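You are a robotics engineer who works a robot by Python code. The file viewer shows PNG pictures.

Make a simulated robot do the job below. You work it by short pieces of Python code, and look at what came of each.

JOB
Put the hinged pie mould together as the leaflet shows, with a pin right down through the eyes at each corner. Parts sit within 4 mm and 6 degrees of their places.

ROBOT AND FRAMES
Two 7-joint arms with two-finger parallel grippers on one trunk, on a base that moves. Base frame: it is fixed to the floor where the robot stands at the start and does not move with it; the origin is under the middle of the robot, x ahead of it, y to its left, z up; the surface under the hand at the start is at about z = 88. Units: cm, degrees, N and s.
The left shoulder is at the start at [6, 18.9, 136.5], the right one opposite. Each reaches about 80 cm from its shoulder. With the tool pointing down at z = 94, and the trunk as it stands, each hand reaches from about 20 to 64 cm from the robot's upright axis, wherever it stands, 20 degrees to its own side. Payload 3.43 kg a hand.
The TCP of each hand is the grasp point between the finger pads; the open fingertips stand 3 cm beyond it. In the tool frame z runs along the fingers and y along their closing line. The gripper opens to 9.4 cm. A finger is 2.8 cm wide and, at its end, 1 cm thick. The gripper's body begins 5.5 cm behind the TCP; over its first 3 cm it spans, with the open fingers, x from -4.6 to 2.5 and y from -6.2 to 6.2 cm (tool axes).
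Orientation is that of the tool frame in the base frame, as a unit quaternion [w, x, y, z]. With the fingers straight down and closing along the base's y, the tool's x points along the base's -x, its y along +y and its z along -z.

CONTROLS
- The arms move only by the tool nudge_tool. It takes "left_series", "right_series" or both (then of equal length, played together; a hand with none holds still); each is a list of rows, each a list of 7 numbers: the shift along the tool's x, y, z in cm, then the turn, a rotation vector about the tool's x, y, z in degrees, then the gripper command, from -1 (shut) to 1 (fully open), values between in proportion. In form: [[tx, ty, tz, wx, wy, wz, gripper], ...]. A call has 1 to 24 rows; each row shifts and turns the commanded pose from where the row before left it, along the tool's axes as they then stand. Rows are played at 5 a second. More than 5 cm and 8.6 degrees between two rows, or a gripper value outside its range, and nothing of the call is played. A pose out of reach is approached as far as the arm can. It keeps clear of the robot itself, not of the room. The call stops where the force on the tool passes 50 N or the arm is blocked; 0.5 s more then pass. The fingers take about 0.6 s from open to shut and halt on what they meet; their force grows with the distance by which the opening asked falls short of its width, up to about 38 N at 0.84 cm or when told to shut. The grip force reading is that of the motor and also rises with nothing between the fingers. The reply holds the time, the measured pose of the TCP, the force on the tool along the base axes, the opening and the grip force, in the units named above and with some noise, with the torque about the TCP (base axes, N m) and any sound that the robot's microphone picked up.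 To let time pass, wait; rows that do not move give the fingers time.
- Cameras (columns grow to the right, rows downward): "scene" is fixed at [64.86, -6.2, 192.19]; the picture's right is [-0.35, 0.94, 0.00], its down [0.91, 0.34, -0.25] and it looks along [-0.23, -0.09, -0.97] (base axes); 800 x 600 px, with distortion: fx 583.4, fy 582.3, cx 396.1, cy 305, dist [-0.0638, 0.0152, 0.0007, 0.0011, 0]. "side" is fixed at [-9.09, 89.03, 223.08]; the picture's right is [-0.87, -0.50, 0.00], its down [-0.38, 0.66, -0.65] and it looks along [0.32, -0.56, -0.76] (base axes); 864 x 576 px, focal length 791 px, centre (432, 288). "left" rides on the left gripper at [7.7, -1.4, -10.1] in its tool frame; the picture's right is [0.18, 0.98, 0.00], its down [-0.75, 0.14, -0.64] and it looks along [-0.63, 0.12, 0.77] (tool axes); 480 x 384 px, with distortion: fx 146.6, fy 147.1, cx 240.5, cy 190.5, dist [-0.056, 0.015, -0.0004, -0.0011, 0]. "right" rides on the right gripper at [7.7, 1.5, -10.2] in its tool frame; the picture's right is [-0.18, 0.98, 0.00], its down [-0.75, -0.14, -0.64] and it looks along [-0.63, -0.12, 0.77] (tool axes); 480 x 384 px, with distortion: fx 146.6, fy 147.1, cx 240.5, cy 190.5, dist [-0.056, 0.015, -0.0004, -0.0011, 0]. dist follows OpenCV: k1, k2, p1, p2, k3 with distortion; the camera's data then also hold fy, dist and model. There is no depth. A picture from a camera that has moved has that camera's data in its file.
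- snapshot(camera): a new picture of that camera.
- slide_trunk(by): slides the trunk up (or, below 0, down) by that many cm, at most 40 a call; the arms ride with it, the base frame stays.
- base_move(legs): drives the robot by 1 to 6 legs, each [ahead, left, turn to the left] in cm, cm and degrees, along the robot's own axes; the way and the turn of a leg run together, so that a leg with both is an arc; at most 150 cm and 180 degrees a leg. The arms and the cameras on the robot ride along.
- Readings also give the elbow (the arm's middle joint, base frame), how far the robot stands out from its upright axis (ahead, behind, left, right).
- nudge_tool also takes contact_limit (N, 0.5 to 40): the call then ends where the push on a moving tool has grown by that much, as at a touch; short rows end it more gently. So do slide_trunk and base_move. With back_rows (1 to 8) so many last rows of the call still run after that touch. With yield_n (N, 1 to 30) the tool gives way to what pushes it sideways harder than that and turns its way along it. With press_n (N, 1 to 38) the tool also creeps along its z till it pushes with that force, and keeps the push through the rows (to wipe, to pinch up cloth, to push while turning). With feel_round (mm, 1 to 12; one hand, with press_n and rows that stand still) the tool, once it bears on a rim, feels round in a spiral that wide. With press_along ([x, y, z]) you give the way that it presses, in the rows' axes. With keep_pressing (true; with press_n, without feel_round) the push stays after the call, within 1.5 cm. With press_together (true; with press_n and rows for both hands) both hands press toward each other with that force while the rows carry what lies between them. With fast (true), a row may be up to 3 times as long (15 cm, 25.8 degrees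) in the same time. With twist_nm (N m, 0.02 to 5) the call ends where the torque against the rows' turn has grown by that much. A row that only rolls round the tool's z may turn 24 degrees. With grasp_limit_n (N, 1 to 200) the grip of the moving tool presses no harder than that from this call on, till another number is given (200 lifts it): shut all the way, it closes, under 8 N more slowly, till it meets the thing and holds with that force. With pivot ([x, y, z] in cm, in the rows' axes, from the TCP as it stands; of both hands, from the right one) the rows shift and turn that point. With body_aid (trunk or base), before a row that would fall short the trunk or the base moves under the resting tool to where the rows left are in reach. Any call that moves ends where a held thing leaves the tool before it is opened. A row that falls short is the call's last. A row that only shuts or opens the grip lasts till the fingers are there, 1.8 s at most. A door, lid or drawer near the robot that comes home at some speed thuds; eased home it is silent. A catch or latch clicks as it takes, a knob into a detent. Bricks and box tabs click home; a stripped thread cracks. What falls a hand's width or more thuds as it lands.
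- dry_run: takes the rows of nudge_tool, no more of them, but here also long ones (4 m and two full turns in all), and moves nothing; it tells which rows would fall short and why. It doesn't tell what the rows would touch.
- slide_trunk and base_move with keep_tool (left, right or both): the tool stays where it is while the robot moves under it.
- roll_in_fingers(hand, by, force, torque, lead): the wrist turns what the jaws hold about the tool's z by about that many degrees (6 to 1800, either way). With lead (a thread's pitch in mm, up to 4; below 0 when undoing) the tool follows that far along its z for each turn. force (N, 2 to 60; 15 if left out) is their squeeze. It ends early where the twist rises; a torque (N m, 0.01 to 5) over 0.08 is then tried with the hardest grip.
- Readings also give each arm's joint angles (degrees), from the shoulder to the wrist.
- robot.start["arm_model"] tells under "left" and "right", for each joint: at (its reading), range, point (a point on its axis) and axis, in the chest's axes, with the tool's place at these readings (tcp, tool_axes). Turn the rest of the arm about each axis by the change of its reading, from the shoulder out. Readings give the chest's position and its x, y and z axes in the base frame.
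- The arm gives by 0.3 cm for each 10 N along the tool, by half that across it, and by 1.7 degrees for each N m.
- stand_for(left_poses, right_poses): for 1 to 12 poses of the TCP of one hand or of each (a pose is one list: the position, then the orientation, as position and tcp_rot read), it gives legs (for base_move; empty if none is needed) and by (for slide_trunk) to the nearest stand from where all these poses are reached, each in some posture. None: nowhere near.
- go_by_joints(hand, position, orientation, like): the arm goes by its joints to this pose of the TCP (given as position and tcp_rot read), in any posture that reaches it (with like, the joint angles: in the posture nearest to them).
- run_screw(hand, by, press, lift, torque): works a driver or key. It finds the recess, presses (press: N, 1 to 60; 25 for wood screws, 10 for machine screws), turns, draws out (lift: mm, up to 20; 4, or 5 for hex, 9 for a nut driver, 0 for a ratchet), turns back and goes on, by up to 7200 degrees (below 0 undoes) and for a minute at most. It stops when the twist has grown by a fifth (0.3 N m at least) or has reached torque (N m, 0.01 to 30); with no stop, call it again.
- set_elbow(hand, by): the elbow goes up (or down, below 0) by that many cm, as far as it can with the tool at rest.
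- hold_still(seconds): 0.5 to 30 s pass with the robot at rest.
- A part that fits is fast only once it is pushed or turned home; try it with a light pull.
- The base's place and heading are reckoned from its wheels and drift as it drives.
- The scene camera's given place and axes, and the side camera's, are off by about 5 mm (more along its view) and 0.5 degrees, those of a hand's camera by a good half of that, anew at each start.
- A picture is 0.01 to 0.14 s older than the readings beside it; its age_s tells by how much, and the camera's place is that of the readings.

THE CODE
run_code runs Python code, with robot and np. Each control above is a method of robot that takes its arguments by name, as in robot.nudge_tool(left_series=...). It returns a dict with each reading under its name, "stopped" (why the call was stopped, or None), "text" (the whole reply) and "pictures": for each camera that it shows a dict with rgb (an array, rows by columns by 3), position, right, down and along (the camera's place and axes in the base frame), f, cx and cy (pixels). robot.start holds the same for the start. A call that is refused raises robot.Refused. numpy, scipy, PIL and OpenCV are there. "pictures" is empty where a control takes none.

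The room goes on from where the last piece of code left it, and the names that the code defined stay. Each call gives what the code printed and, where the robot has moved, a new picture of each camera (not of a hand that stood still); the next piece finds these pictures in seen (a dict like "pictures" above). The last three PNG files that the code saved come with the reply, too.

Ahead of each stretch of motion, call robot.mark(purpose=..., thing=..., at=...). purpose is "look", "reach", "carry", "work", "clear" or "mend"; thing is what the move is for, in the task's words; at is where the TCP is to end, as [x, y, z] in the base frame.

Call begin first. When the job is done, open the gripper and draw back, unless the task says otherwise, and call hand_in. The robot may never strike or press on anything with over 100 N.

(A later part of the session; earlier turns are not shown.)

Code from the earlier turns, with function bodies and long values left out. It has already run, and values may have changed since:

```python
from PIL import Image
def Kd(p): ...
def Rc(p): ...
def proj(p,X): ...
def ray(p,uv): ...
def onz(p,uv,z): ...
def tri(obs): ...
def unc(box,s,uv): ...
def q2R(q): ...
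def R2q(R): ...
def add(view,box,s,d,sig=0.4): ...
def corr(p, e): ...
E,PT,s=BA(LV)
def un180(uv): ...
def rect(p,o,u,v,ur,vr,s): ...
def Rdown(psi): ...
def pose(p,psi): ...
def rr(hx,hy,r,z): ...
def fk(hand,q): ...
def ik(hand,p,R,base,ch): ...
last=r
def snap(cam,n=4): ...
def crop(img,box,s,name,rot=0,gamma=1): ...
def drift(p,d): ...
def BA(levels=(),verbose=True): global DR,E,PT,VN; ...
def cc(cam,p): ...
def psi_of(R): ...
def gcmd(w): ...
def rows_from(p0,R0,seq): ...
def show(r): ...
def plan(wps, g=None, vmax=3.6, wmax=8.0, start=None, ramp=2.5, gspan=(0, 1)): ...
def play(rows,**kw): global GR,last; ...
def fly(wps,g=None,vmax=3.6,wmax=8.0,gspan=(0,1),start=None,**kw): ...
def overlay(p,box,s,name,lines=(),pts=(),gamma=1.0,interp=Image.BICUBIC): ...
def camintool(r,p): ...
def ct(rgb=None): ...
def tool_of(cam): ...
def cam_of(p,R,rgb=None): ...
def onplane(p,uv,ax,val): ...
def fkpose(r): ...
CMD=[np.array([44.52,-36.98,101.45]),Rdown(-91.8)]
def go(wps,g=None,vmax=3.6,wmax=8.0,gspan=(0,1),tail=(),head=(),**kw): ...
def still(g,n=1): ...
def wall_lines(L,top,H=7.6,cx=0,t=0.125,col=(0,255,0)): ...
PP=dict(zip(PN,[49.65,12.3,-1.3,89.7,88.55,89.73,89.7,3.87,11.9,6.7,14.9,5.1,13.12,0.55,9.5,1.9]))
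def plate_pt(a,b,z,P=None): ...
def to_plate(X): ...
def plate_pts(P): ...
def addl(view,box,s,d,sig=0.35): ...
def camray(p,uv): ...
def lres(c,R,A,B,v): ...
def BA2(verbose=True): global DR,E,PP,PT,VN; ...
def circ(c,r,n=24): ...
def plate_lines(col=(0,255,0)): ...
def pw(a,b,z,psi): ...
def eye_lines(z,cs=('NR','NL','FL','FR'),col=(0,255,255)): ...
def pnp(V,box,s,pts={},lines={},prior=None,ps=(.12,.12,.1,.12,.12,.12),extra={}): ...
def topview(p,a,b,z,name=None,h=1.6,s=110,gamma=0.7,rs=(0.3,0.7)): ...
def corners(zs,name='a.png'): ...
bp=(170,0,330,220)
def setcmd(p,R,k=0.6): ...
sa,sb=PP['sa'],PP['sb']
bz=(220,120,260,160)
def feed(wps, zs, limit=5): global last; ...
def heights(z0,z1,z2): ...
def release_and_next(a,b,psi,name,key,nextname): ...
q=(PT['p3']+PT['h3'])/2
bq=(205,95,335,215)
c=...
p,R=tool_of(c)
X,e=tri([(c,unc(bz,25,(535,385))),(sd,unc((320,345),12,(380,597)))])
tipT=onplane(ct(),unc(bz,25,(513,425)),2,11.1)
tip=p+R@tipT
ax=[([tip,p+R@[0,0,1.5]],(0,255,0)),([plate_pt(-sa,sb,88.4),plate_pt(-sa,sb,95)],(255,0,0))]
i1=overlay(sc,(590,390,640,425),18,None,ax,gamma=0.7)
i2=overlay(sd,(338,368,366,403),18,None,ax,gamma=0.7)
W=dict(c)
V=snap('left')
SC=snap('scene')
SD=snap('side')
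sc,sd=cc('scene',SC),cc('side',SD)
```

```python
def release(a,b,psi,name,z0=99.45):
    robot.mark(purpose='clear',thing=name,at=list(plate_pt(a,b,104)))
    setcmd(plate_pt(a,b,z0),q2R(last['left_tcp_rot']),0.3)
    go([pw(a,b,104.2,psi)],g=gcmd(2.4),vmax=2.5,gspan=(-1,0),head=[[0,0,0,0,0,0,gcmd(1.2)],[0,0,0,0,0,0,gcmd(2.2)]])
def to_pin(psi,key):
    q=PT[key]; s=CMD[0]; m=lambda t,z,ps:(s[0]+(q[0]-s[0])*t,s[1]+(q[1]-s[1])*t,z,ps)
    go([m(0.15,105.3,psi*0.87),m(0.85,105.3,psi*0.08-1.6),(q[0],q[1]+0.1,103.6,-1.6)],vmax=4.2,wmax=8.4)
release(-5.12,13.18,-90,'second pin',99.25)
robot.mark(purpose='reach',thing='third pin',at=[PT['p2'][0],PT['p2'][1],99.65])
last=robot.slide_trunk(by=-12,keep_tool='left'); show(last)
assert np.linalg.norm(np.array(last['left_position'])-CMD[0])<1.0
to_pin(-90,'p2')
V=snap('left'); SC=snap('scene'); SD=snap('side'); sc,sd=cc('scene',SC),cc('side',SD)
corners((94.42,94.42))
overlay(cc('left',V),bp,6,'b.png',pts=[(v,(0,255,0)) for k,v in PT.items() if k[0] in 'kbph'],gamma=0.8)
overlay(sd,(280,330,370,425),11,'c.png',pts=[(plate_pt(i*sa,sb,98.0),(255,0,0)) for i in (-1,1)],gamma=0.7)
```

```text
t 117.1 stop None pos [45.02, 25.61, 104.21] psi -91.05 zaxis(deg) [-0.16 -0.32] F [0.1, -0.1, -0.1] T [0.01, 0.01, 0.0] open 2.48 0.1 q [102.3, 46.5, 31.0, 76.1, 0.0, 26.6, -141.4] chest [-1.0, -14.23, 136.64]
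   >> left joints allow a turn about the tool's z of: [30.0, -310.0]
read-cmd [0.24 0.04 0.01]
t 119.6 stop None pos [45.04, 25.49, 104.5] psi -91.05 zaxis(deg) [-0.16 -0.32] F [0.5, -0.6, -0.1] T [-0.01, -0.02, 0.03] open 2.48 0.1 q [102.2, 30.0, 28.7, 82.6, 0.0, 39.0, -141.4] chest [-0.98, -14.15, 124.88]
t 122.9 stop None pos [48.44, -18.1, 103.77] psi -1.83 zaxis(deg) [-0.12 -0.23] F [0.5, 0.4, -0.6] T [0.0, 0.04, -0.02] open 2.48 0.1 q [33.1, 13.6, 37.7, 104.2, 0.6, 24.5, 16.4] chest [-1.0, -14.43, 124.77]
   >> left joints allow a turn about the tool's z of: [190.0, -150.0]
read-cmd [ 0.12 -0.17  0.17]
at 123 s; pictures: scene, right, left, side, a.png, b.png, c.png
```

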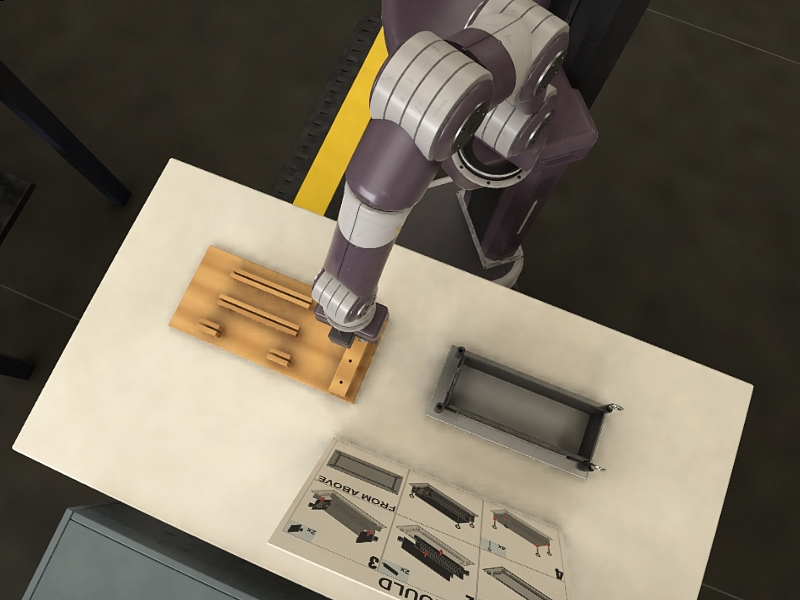

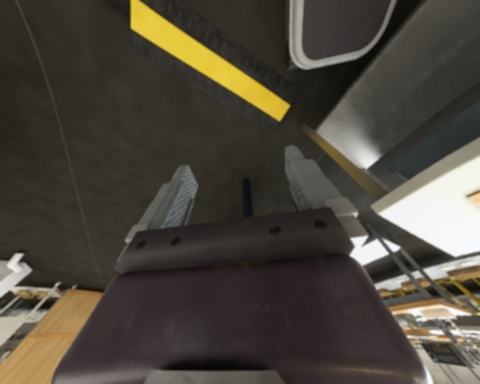

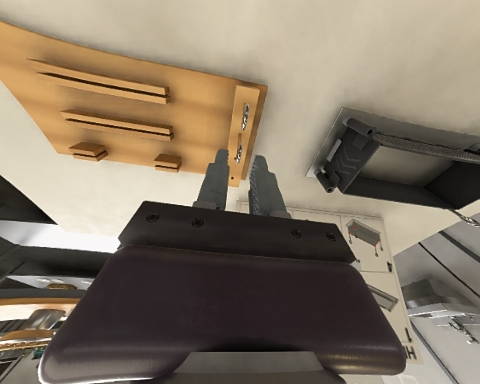

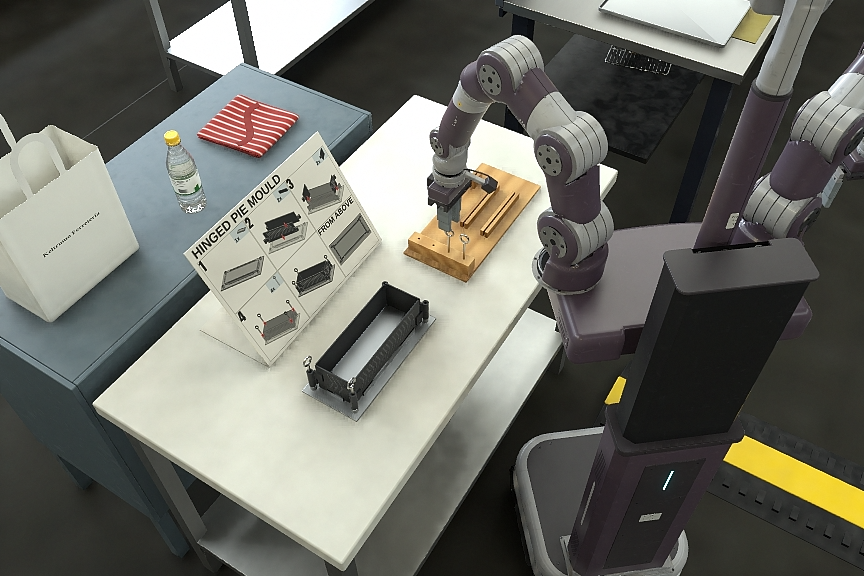

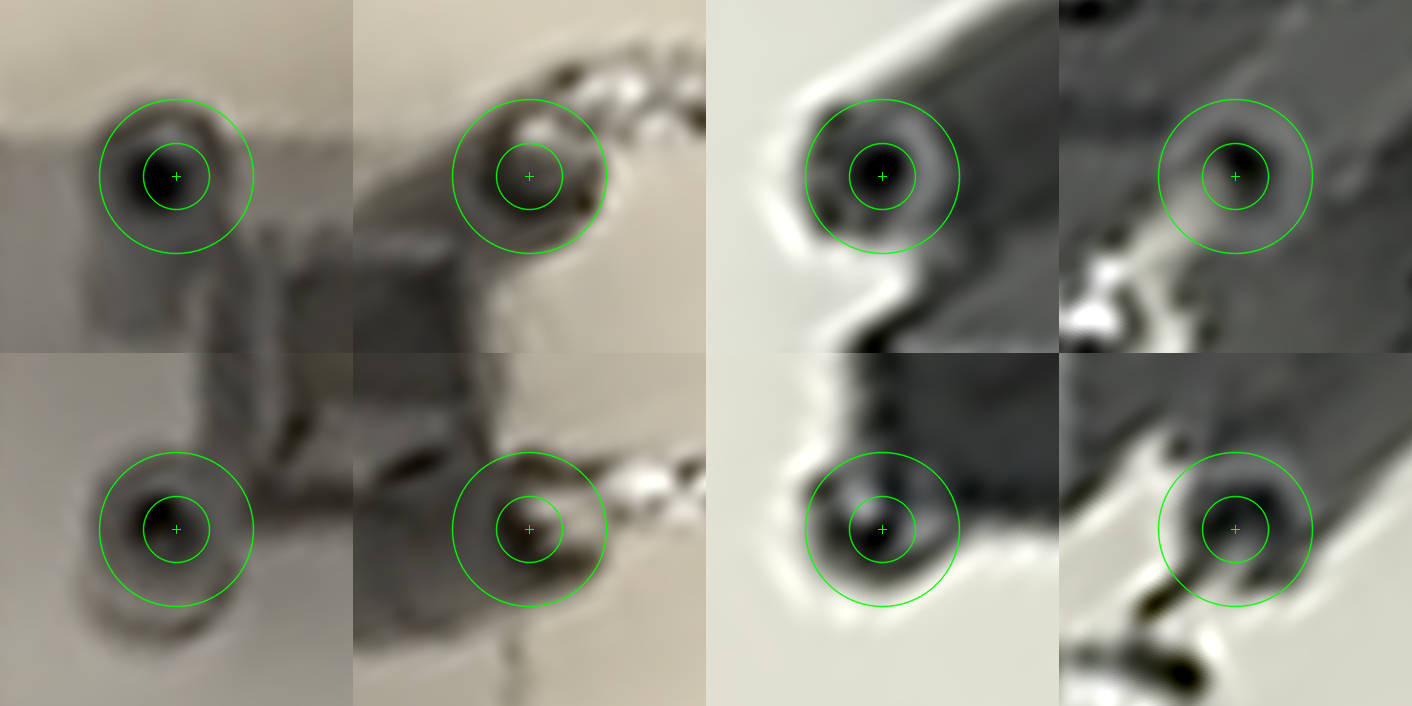

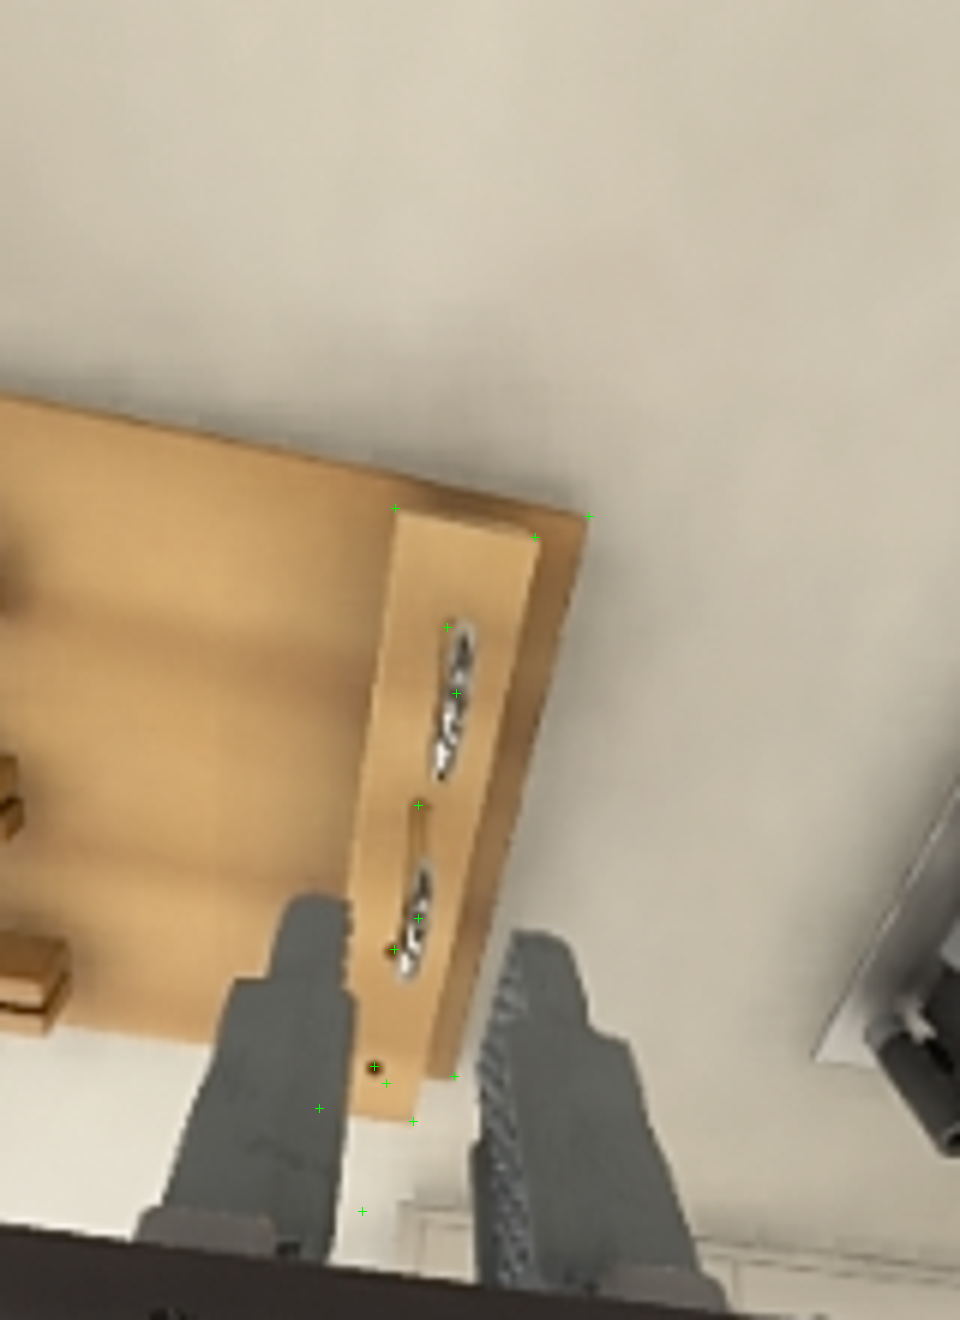

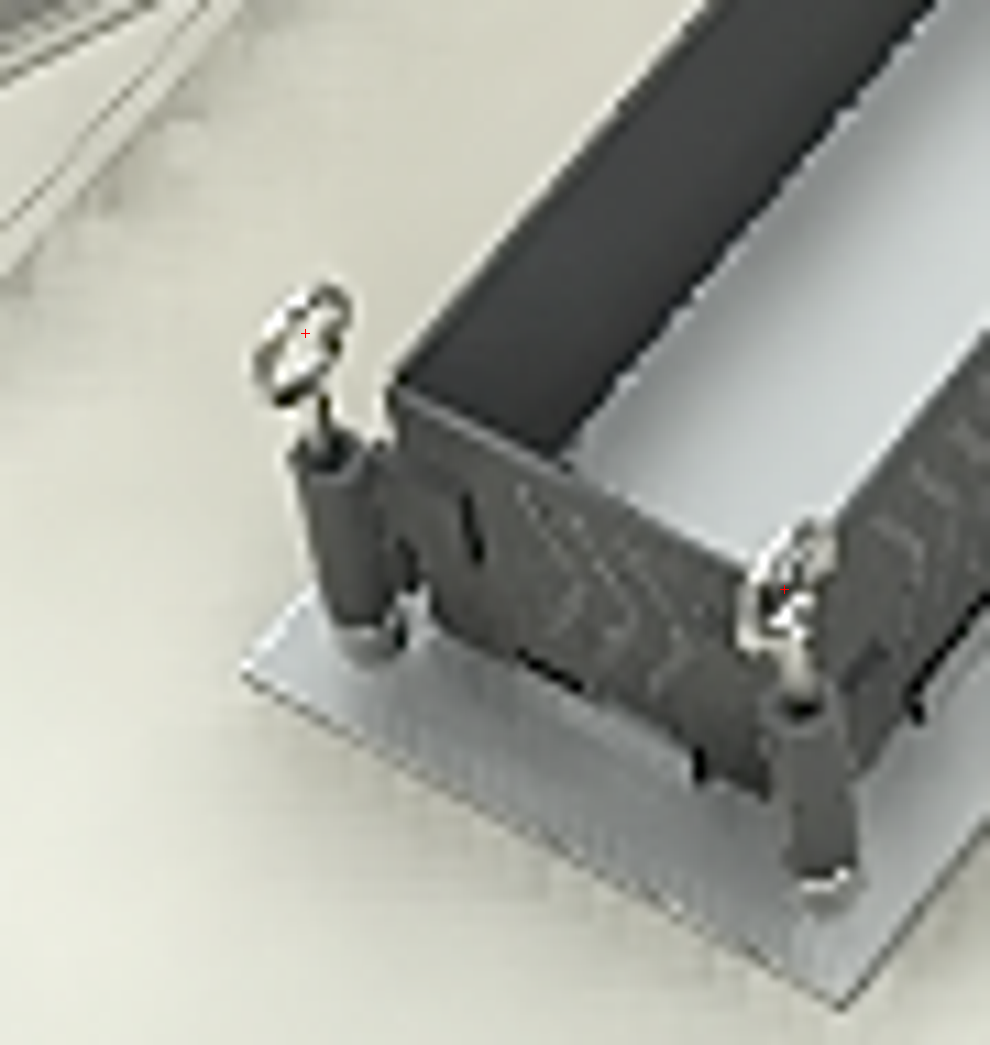

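```python
c=pnp(V,bp,6,dict(bNR=(396,510),bNL=(540,538),kNL=(590,518),h2=(418,806),h3=(392,951),h4=(374,1068),bFL=(413,1123),kFL=(454,1079),p2=(415,922),p1=(454,698)))
setcmd(*tool_of(c),0.6)
q=(PT['p2']+PT['h2'])/2
go([(q[0],q[1],99.65,-1.6)],g=gcmd(2.0),vmax=1.8,tail=still(-1))
assert last['left_grip_force']>25 and 0.25<last['left_opening']<0.6 and np.abs(last['left_ft_force']).max()<6
robot.mark(purpose='carry',thing='third pin to the far right corner',at=list(plate_pt(sa,-sb,99.5)))
def draw_and_carry(a,b):
    up=[[0,0,-d,0,0,0,-1] for d in (0.6,1.1,1.4,1.5,1.5)]; CMD[0]=CMD[0]+[0,0,6.1]
    s=CMD[0]; t=plate_pt(a,b,0); m=lambda k,z,ps:(s[0]+(t[0]-s[0])*k,s[1]+(t[1]-s[1])*k,z,ps)
    go([m(0.05,107.6,4),m(0.3,109,28),m(0.85,109,78),pw(a,b,107.6,90)],vmax=3.6,wmax=8.4,head=up)
draw_and_carry(sa-0.15,-sb-0.25)
V=snap('left'); SC=snap('scene'); SD=snap('side'); sc,sd=cc('scene',SC),cc('side',SD)
p,R=tool_of(cc('left',V)); print(to_plate(p),psi_of(R),np.degrees(R[:2,2]))
overlay(cc('left',V),bq,10,'a.png',pts=[(v,(0,255,0)) for v in plate_pts(PP).values()],gamma=0.6)
overlay(cc('left',V),bz,25,'b.png',gamma=0.6)
overlay(sd,(360,240,440,320),12,'c.png',gamma=0.7)
```

```text
pnp e [ 0.03 -0.09  0.04 -0.02 -0.03 -0.08] res px [-0.22  0.03 -0.81  0.18 -0.11 -0.03  0.03  0.2   0.31 -0.01 -0.1   0.03 -0.06  0.1  -0.07 -0.18  0.34 -0.09  0.36 -0.25]
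tool [ 48.34 -17.98 103.75] plate [ -0.69 -30.29 103.75] psi -1.80 rel -0.66 tilt [ 0.   -0.28]
t 125.3 stop None pos [48.38, -17.96, 99.71] psi -1.38 zaxis(deg) [0. 0.] F [0.1, -0.9, 0.5] T [-0.06, -0.05, -0.01] open 0.39 38.0 q [33.1, 19.3, 40.7, 101.5, 0.3, 18.6, 17.2] chest [-0.99, -14.47, 124.78]
   >> left joints allow a turn about the tool's z of: [190.0, -150.0]
read-cmd [0.05 0.09 0.06]
t 129.5 stop None pos [54.14, -1.07, 107.61] psi 89.03 zaxis(deg) [-0.16  0.  ] F [0.1, -0.2, -0.9] T [0.04, -0.02, 0.04] open 0.39 37.6 q [61.7, 16.7, 31.0, 96.6, -0.2, 35.8, 79.4] chest [-0.96, -14.41, 124.77]
   >> left joints allow a turn about the tool's z of: [250.0, -90.0]
read-cmd [-0.19  0.13  0.01]
[  4.69 -13.27 107.65] 89.03952867854144 [-0.26  0.03]
at 129 s; pictures: scene, left, side, a.png, b.png, c.png
```

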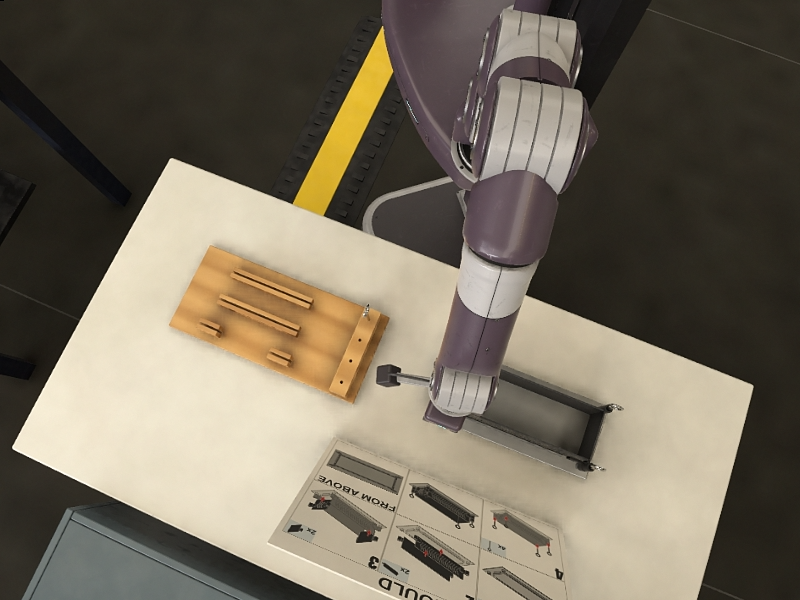

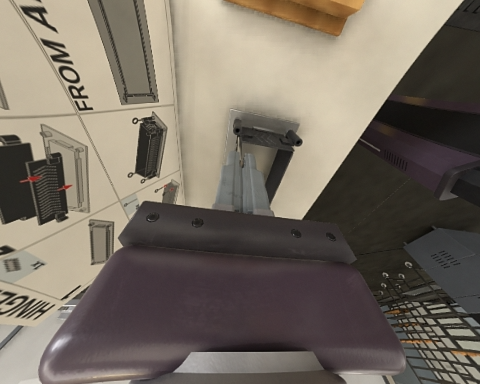

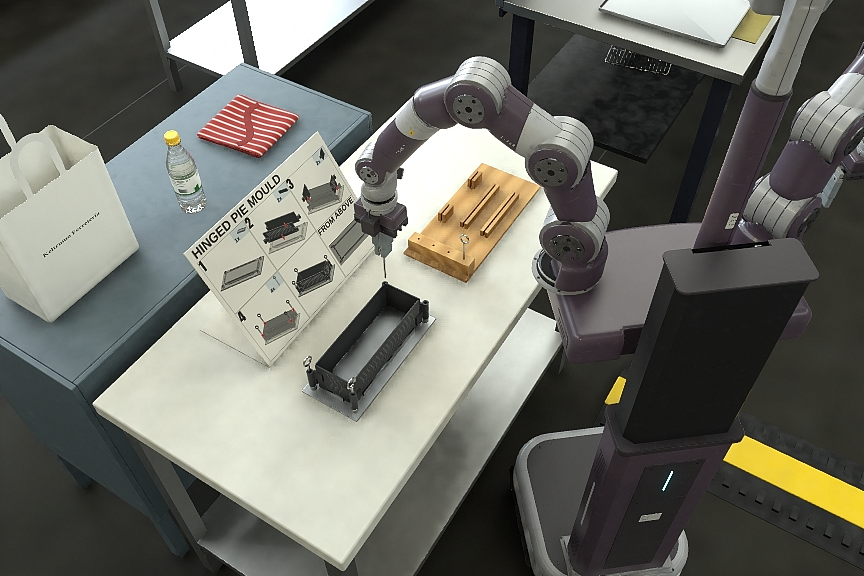

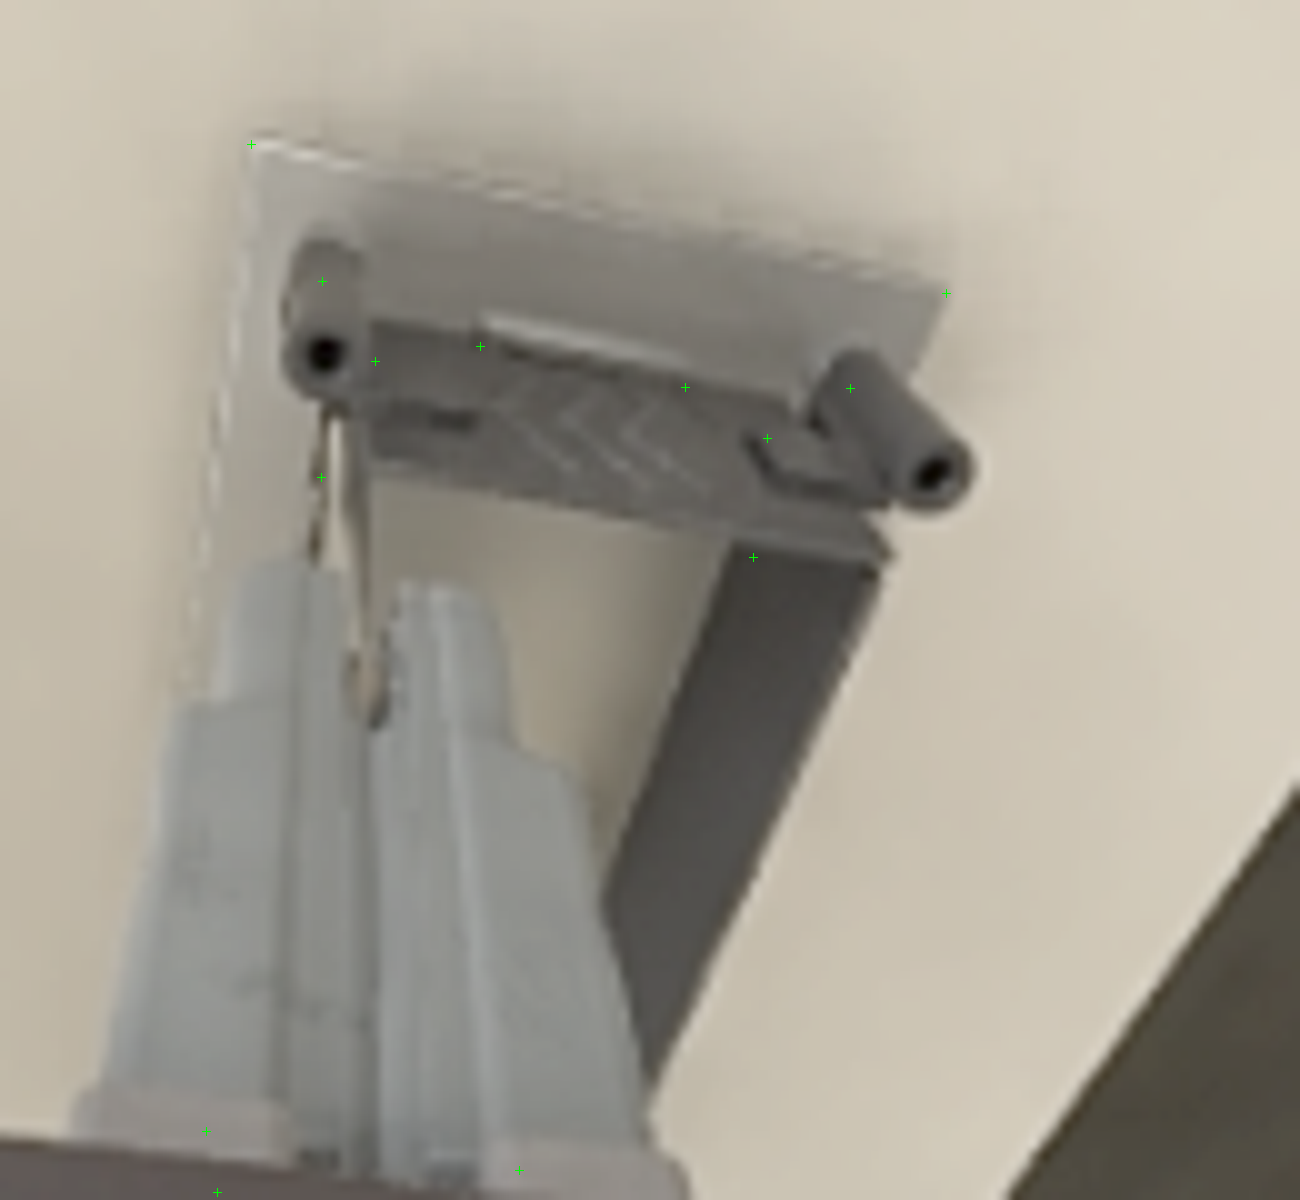

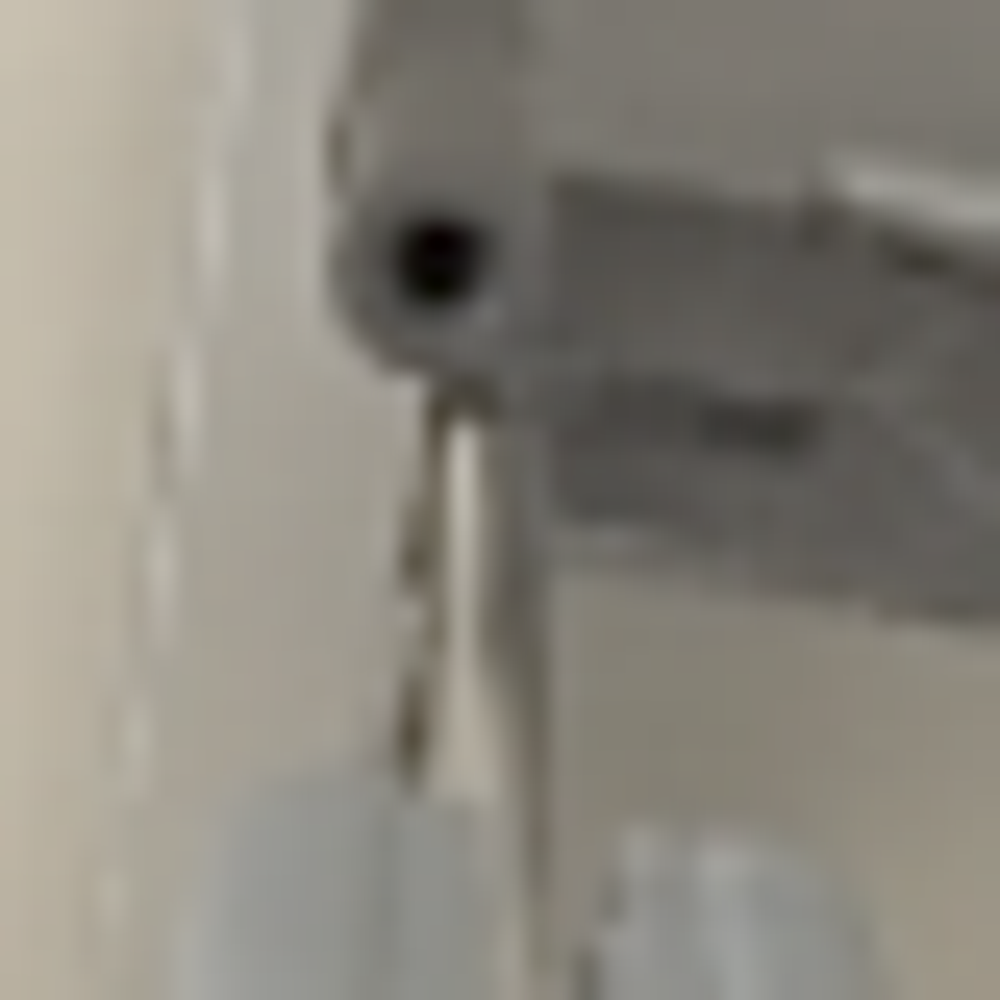

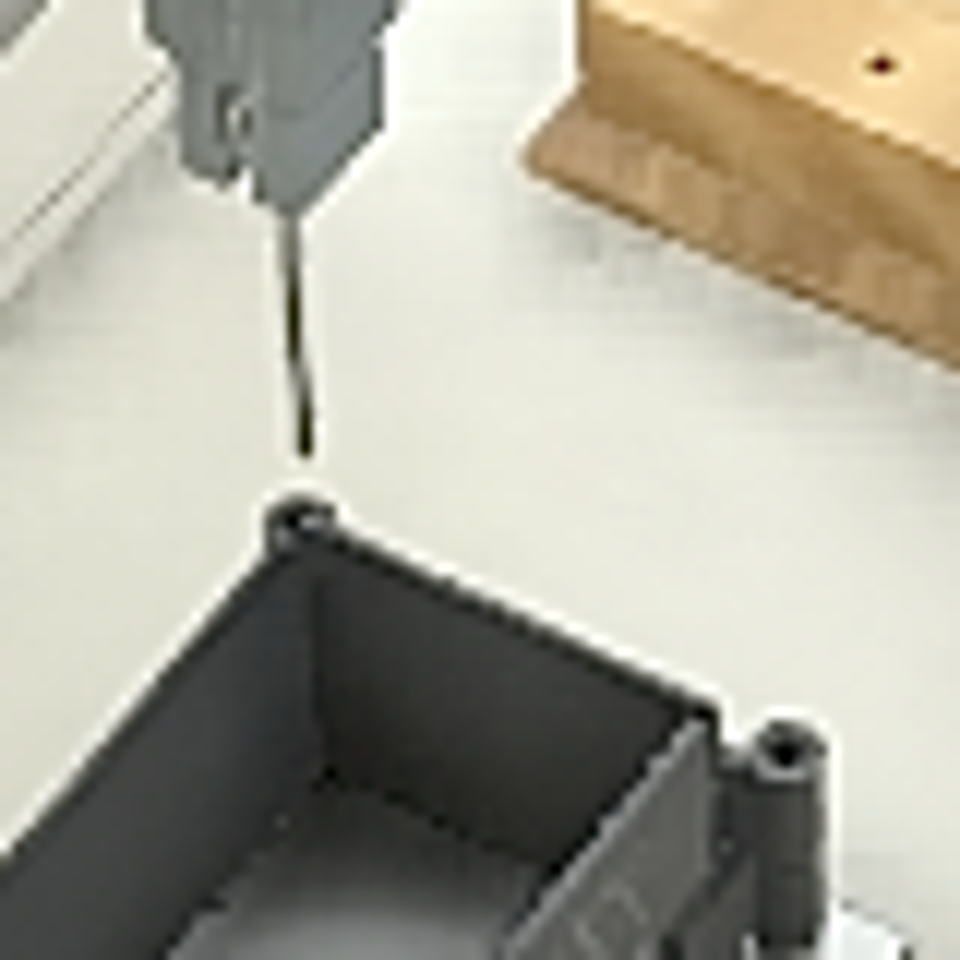

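```python
c=pnp(V,bq,10,dict(cFR=(252,141),cNR=(950,291)),dict(cNR_cFR=[(500,193),(800,258)],cFR_cFL=[(229,350),(202,560)],rNR_rNL=[(728,560),(608,890)]))
p,R=tool_of(c)
for n,a,b in [('uFR',unc(bz,25,(440,268)),(302,524)),('uNR',unc(bq,10,(932,473)),(786,750)),('tip',unc(bz,25,(470,420)),(304,451))]:
    X,e=tri([(c,a),(sd,unc((360,240),12,b))]); print(n,to_plate(X),e,'in tool',R.T@(X-p)); PT[n]=X
print(onplane(ct(),unc(bz,25,(470,420)),2,11.1))
```

```text
pnp e [-0.06  0.01  0.02 -0.   -0.05  0.02] res px [ 0.29  0.13  0.09  0.06 -0.02 -0.03 -0.12 -0.13 -0.09 -0.22]
tool [ 54.12  -1.03 107.63] plate [  4.75 -13.23 107.63] psi 88.99 rel 90.13 tilt [-0.23  0.04]
uFR [  5.07 -13.29  94.28] [array([ 0.2, -0.1]), array([-0.1, -0. ])] in tool [ 0.07 -0.37 13.35]
uNR [ -5.07 -13.35  94.28] [array([ 0.1, -0. ]), array([-0.1,  0. ])] in tool [ 0.11  9.77 13.39]
tip [  4.84 -13.18  96.51] [array([ 0.2, -0.1]), array([-0.2, -0. ])] in tool [-0.04 -0.13 11.12]
[-0.05 -0.16 11.1 ]
at 129 s; pictures: none, as the robot has not moved
```

```python
setcmd(p,R,0.5)
feed([(107.63,4.75,-13.23),(106.7,4.95,-13.27),(105.2,4.95,-13.27),(103.6,4.99,-13.23),(99,5.02,-13.21)],heights(107.63,100.2,99.15))
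V=snap('left'); SC=snap('scene'); SD=snap('side'); sc,sd=cc('scene',SC),cc('side',SD)
overlay(cc('left',V),(205,90,385,225),7,'a.png',plate_lines(),gamma=0.6)
overlay(sd,(350,250,450,340),11,'c.png',gamma=0.7)
```

```text
t 135.1 stop stopped in row 24 (left hand): the force on the tool changed by as much as was asked; the commanded pose now lies on the row's line, as far along as the tool got pos [54.61, -0.95, 99.44] psi 89.03 zaxis(deg) [-0.16  0.  ] F [0.1, -0.6, 1.3] T [0.02, -0.02, 0.01] open 0.39 38.3 q [61.7, 27.2, 35.8, 92.0, 0.1, 25.2, 79.2] chest [-0.98, -14.41, 124.77]
   >> left joints allow a turn about the tool's z of: [250.0, -90.0]
   >> stopped in row 24 (left hand): the force on the tool changed by as much as was asked; the commanded pose now lies on the row's line, as far along as the tool got
plate pos [  5.24 -13.14  99.44]
at 135 s; pictures: scene, left, side, a.png, c.png
```

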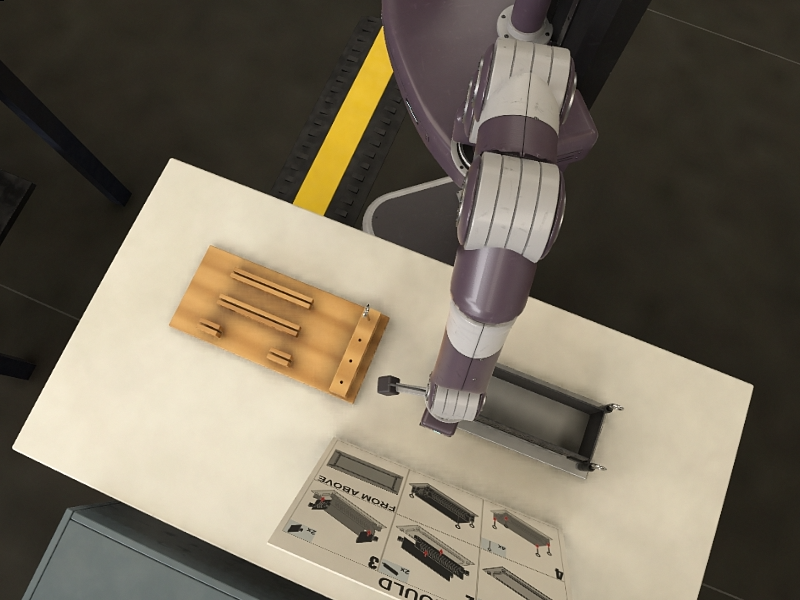

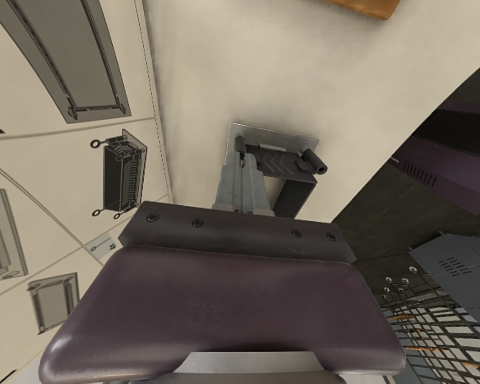

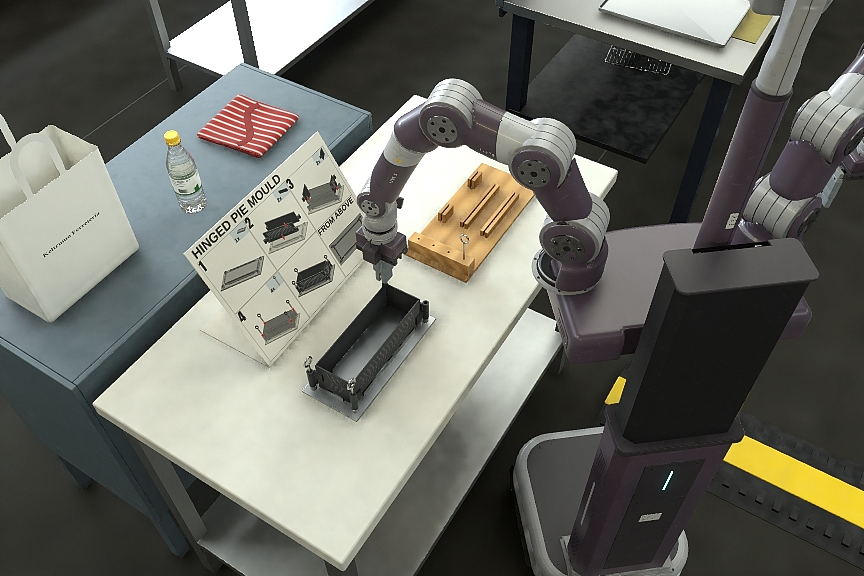

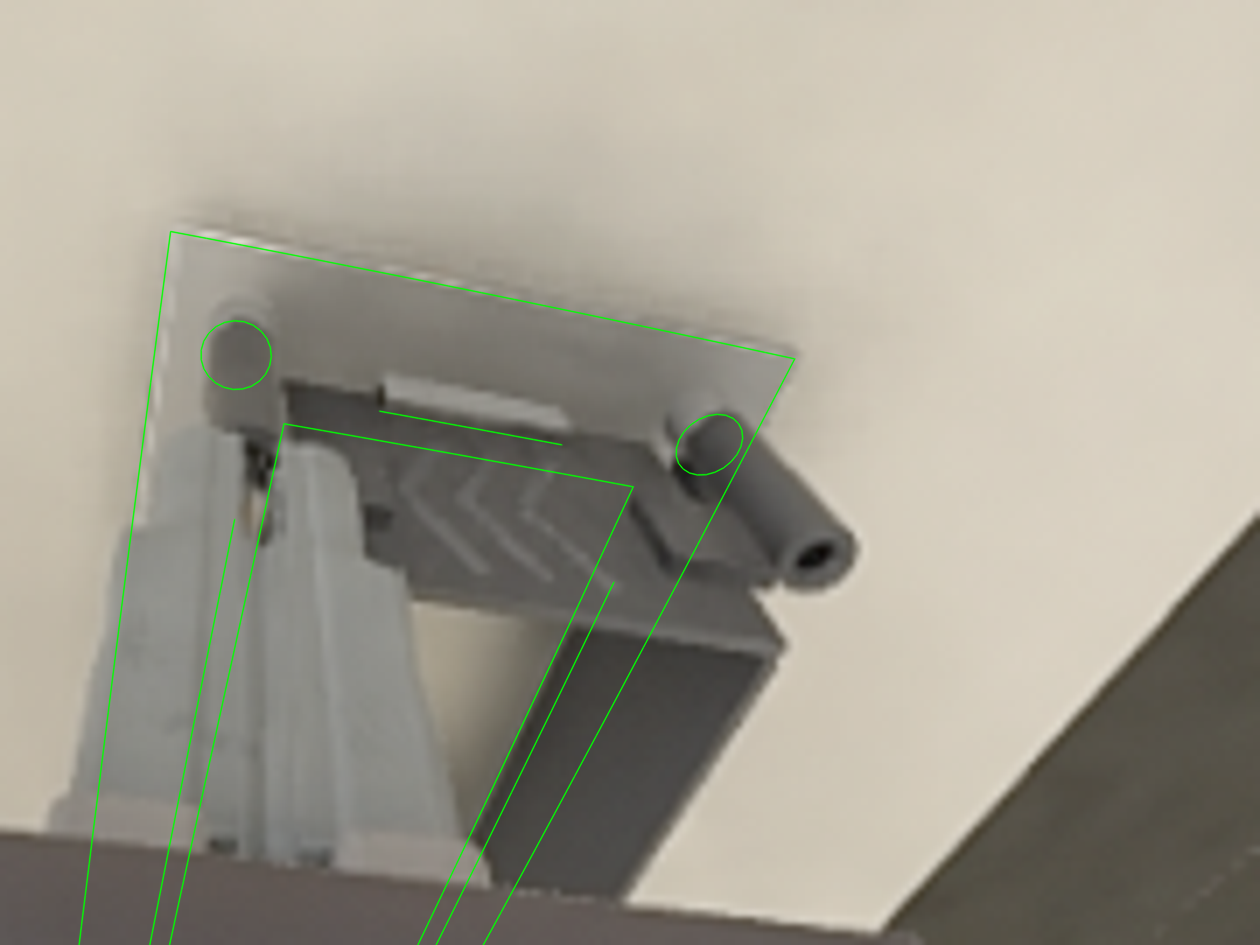

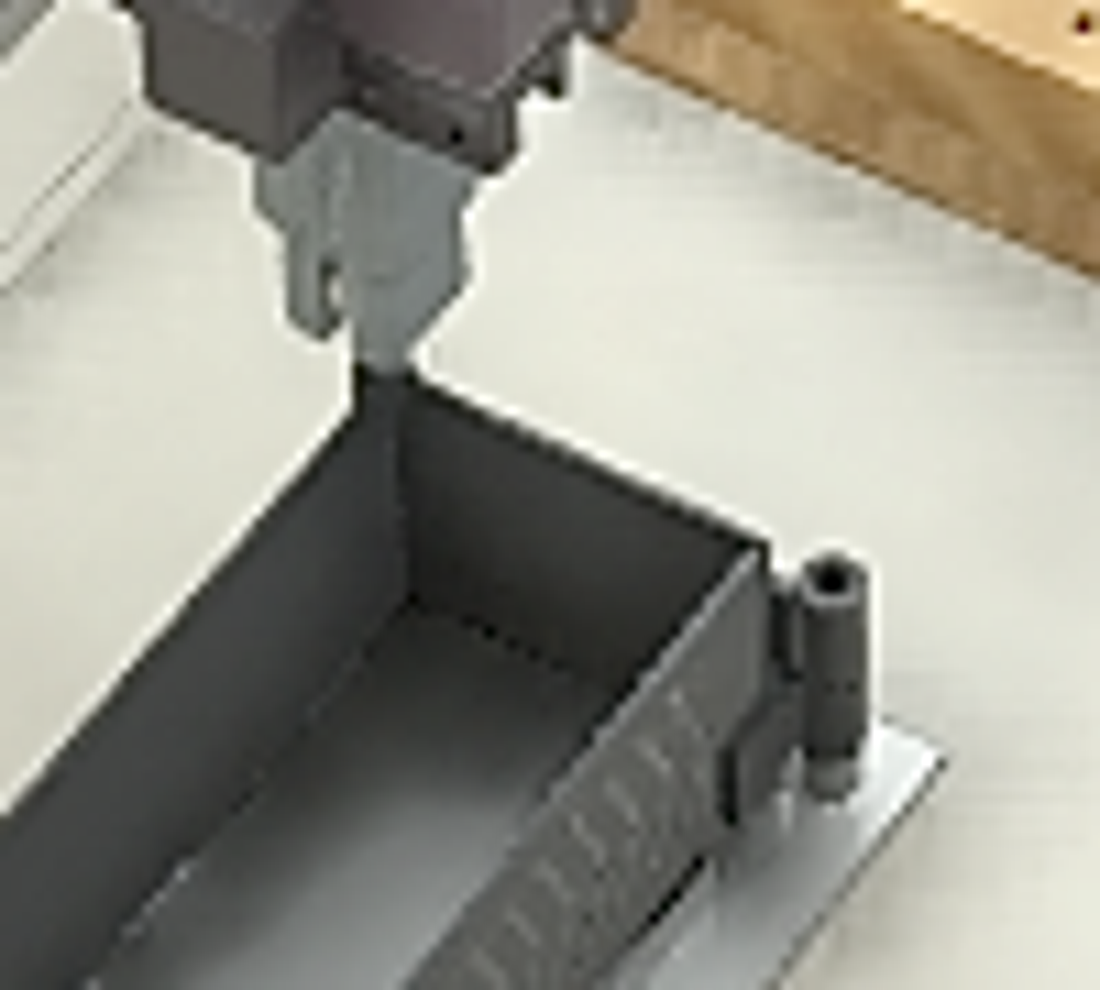

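```python
release(5.12,-13.18,90,'third pin',99.42)
robot.mark(purpose='reach',thing='fourth pin',at=[PT['p1'][0],PT['p1'][1],99.65])
to_pin(90,'p1')
V=snap('left'); SC=snap('scene'); SD=snap('side'); sc,sd=cc('scene',SC),cc('side',SD)
corners((94.42,94.42))
overlay(cc('left',V),(190,90,300,220),9,'b.png',pts=[(v,(0,255,0)) for k,v in PT.items() if k[0] in 'kbh' or k=='p1'],gamma=0.8)
```

```text
t 137.1 stop None pos [54.54, -1.06, 104.3] psi 88.95 zaxis(deg) [0.41 0.24] F [0.0, 0.0, -0.4] T [-0.04, -0.03, -0.01] open 2.47 0.1 q [61.6, 20.8, 33.2, 95.0, -0.2, 30.7, 79.5] chest [-0.97, -14.39, 124.77]
   >> left joints allow a turn about the tool's z of: [250.0, -90.0]
read-cmd [ 0.05 -0.07  0.1 ]
t 140.4 stop None pos [44.15, -17.99, 103.57] psi -1.60 zaxis(deg) [0.   0.11] F [0.9, 0.3, -1.5] T [0.04, 0.01, -0.01] open 2.47 0.1 q [30.2, 8.2, 40.2, 112.2, -0.2, 19.4, 20.4] chest [-1.01, -14.42, 124.77]
   >> left joints allow a turn about the tool's z of: [190.0, -150.0]
read-cmd [-0.12 -0.11 -0.03]
at 140 s; pictures: scene, left, side, a.png, b.png
```

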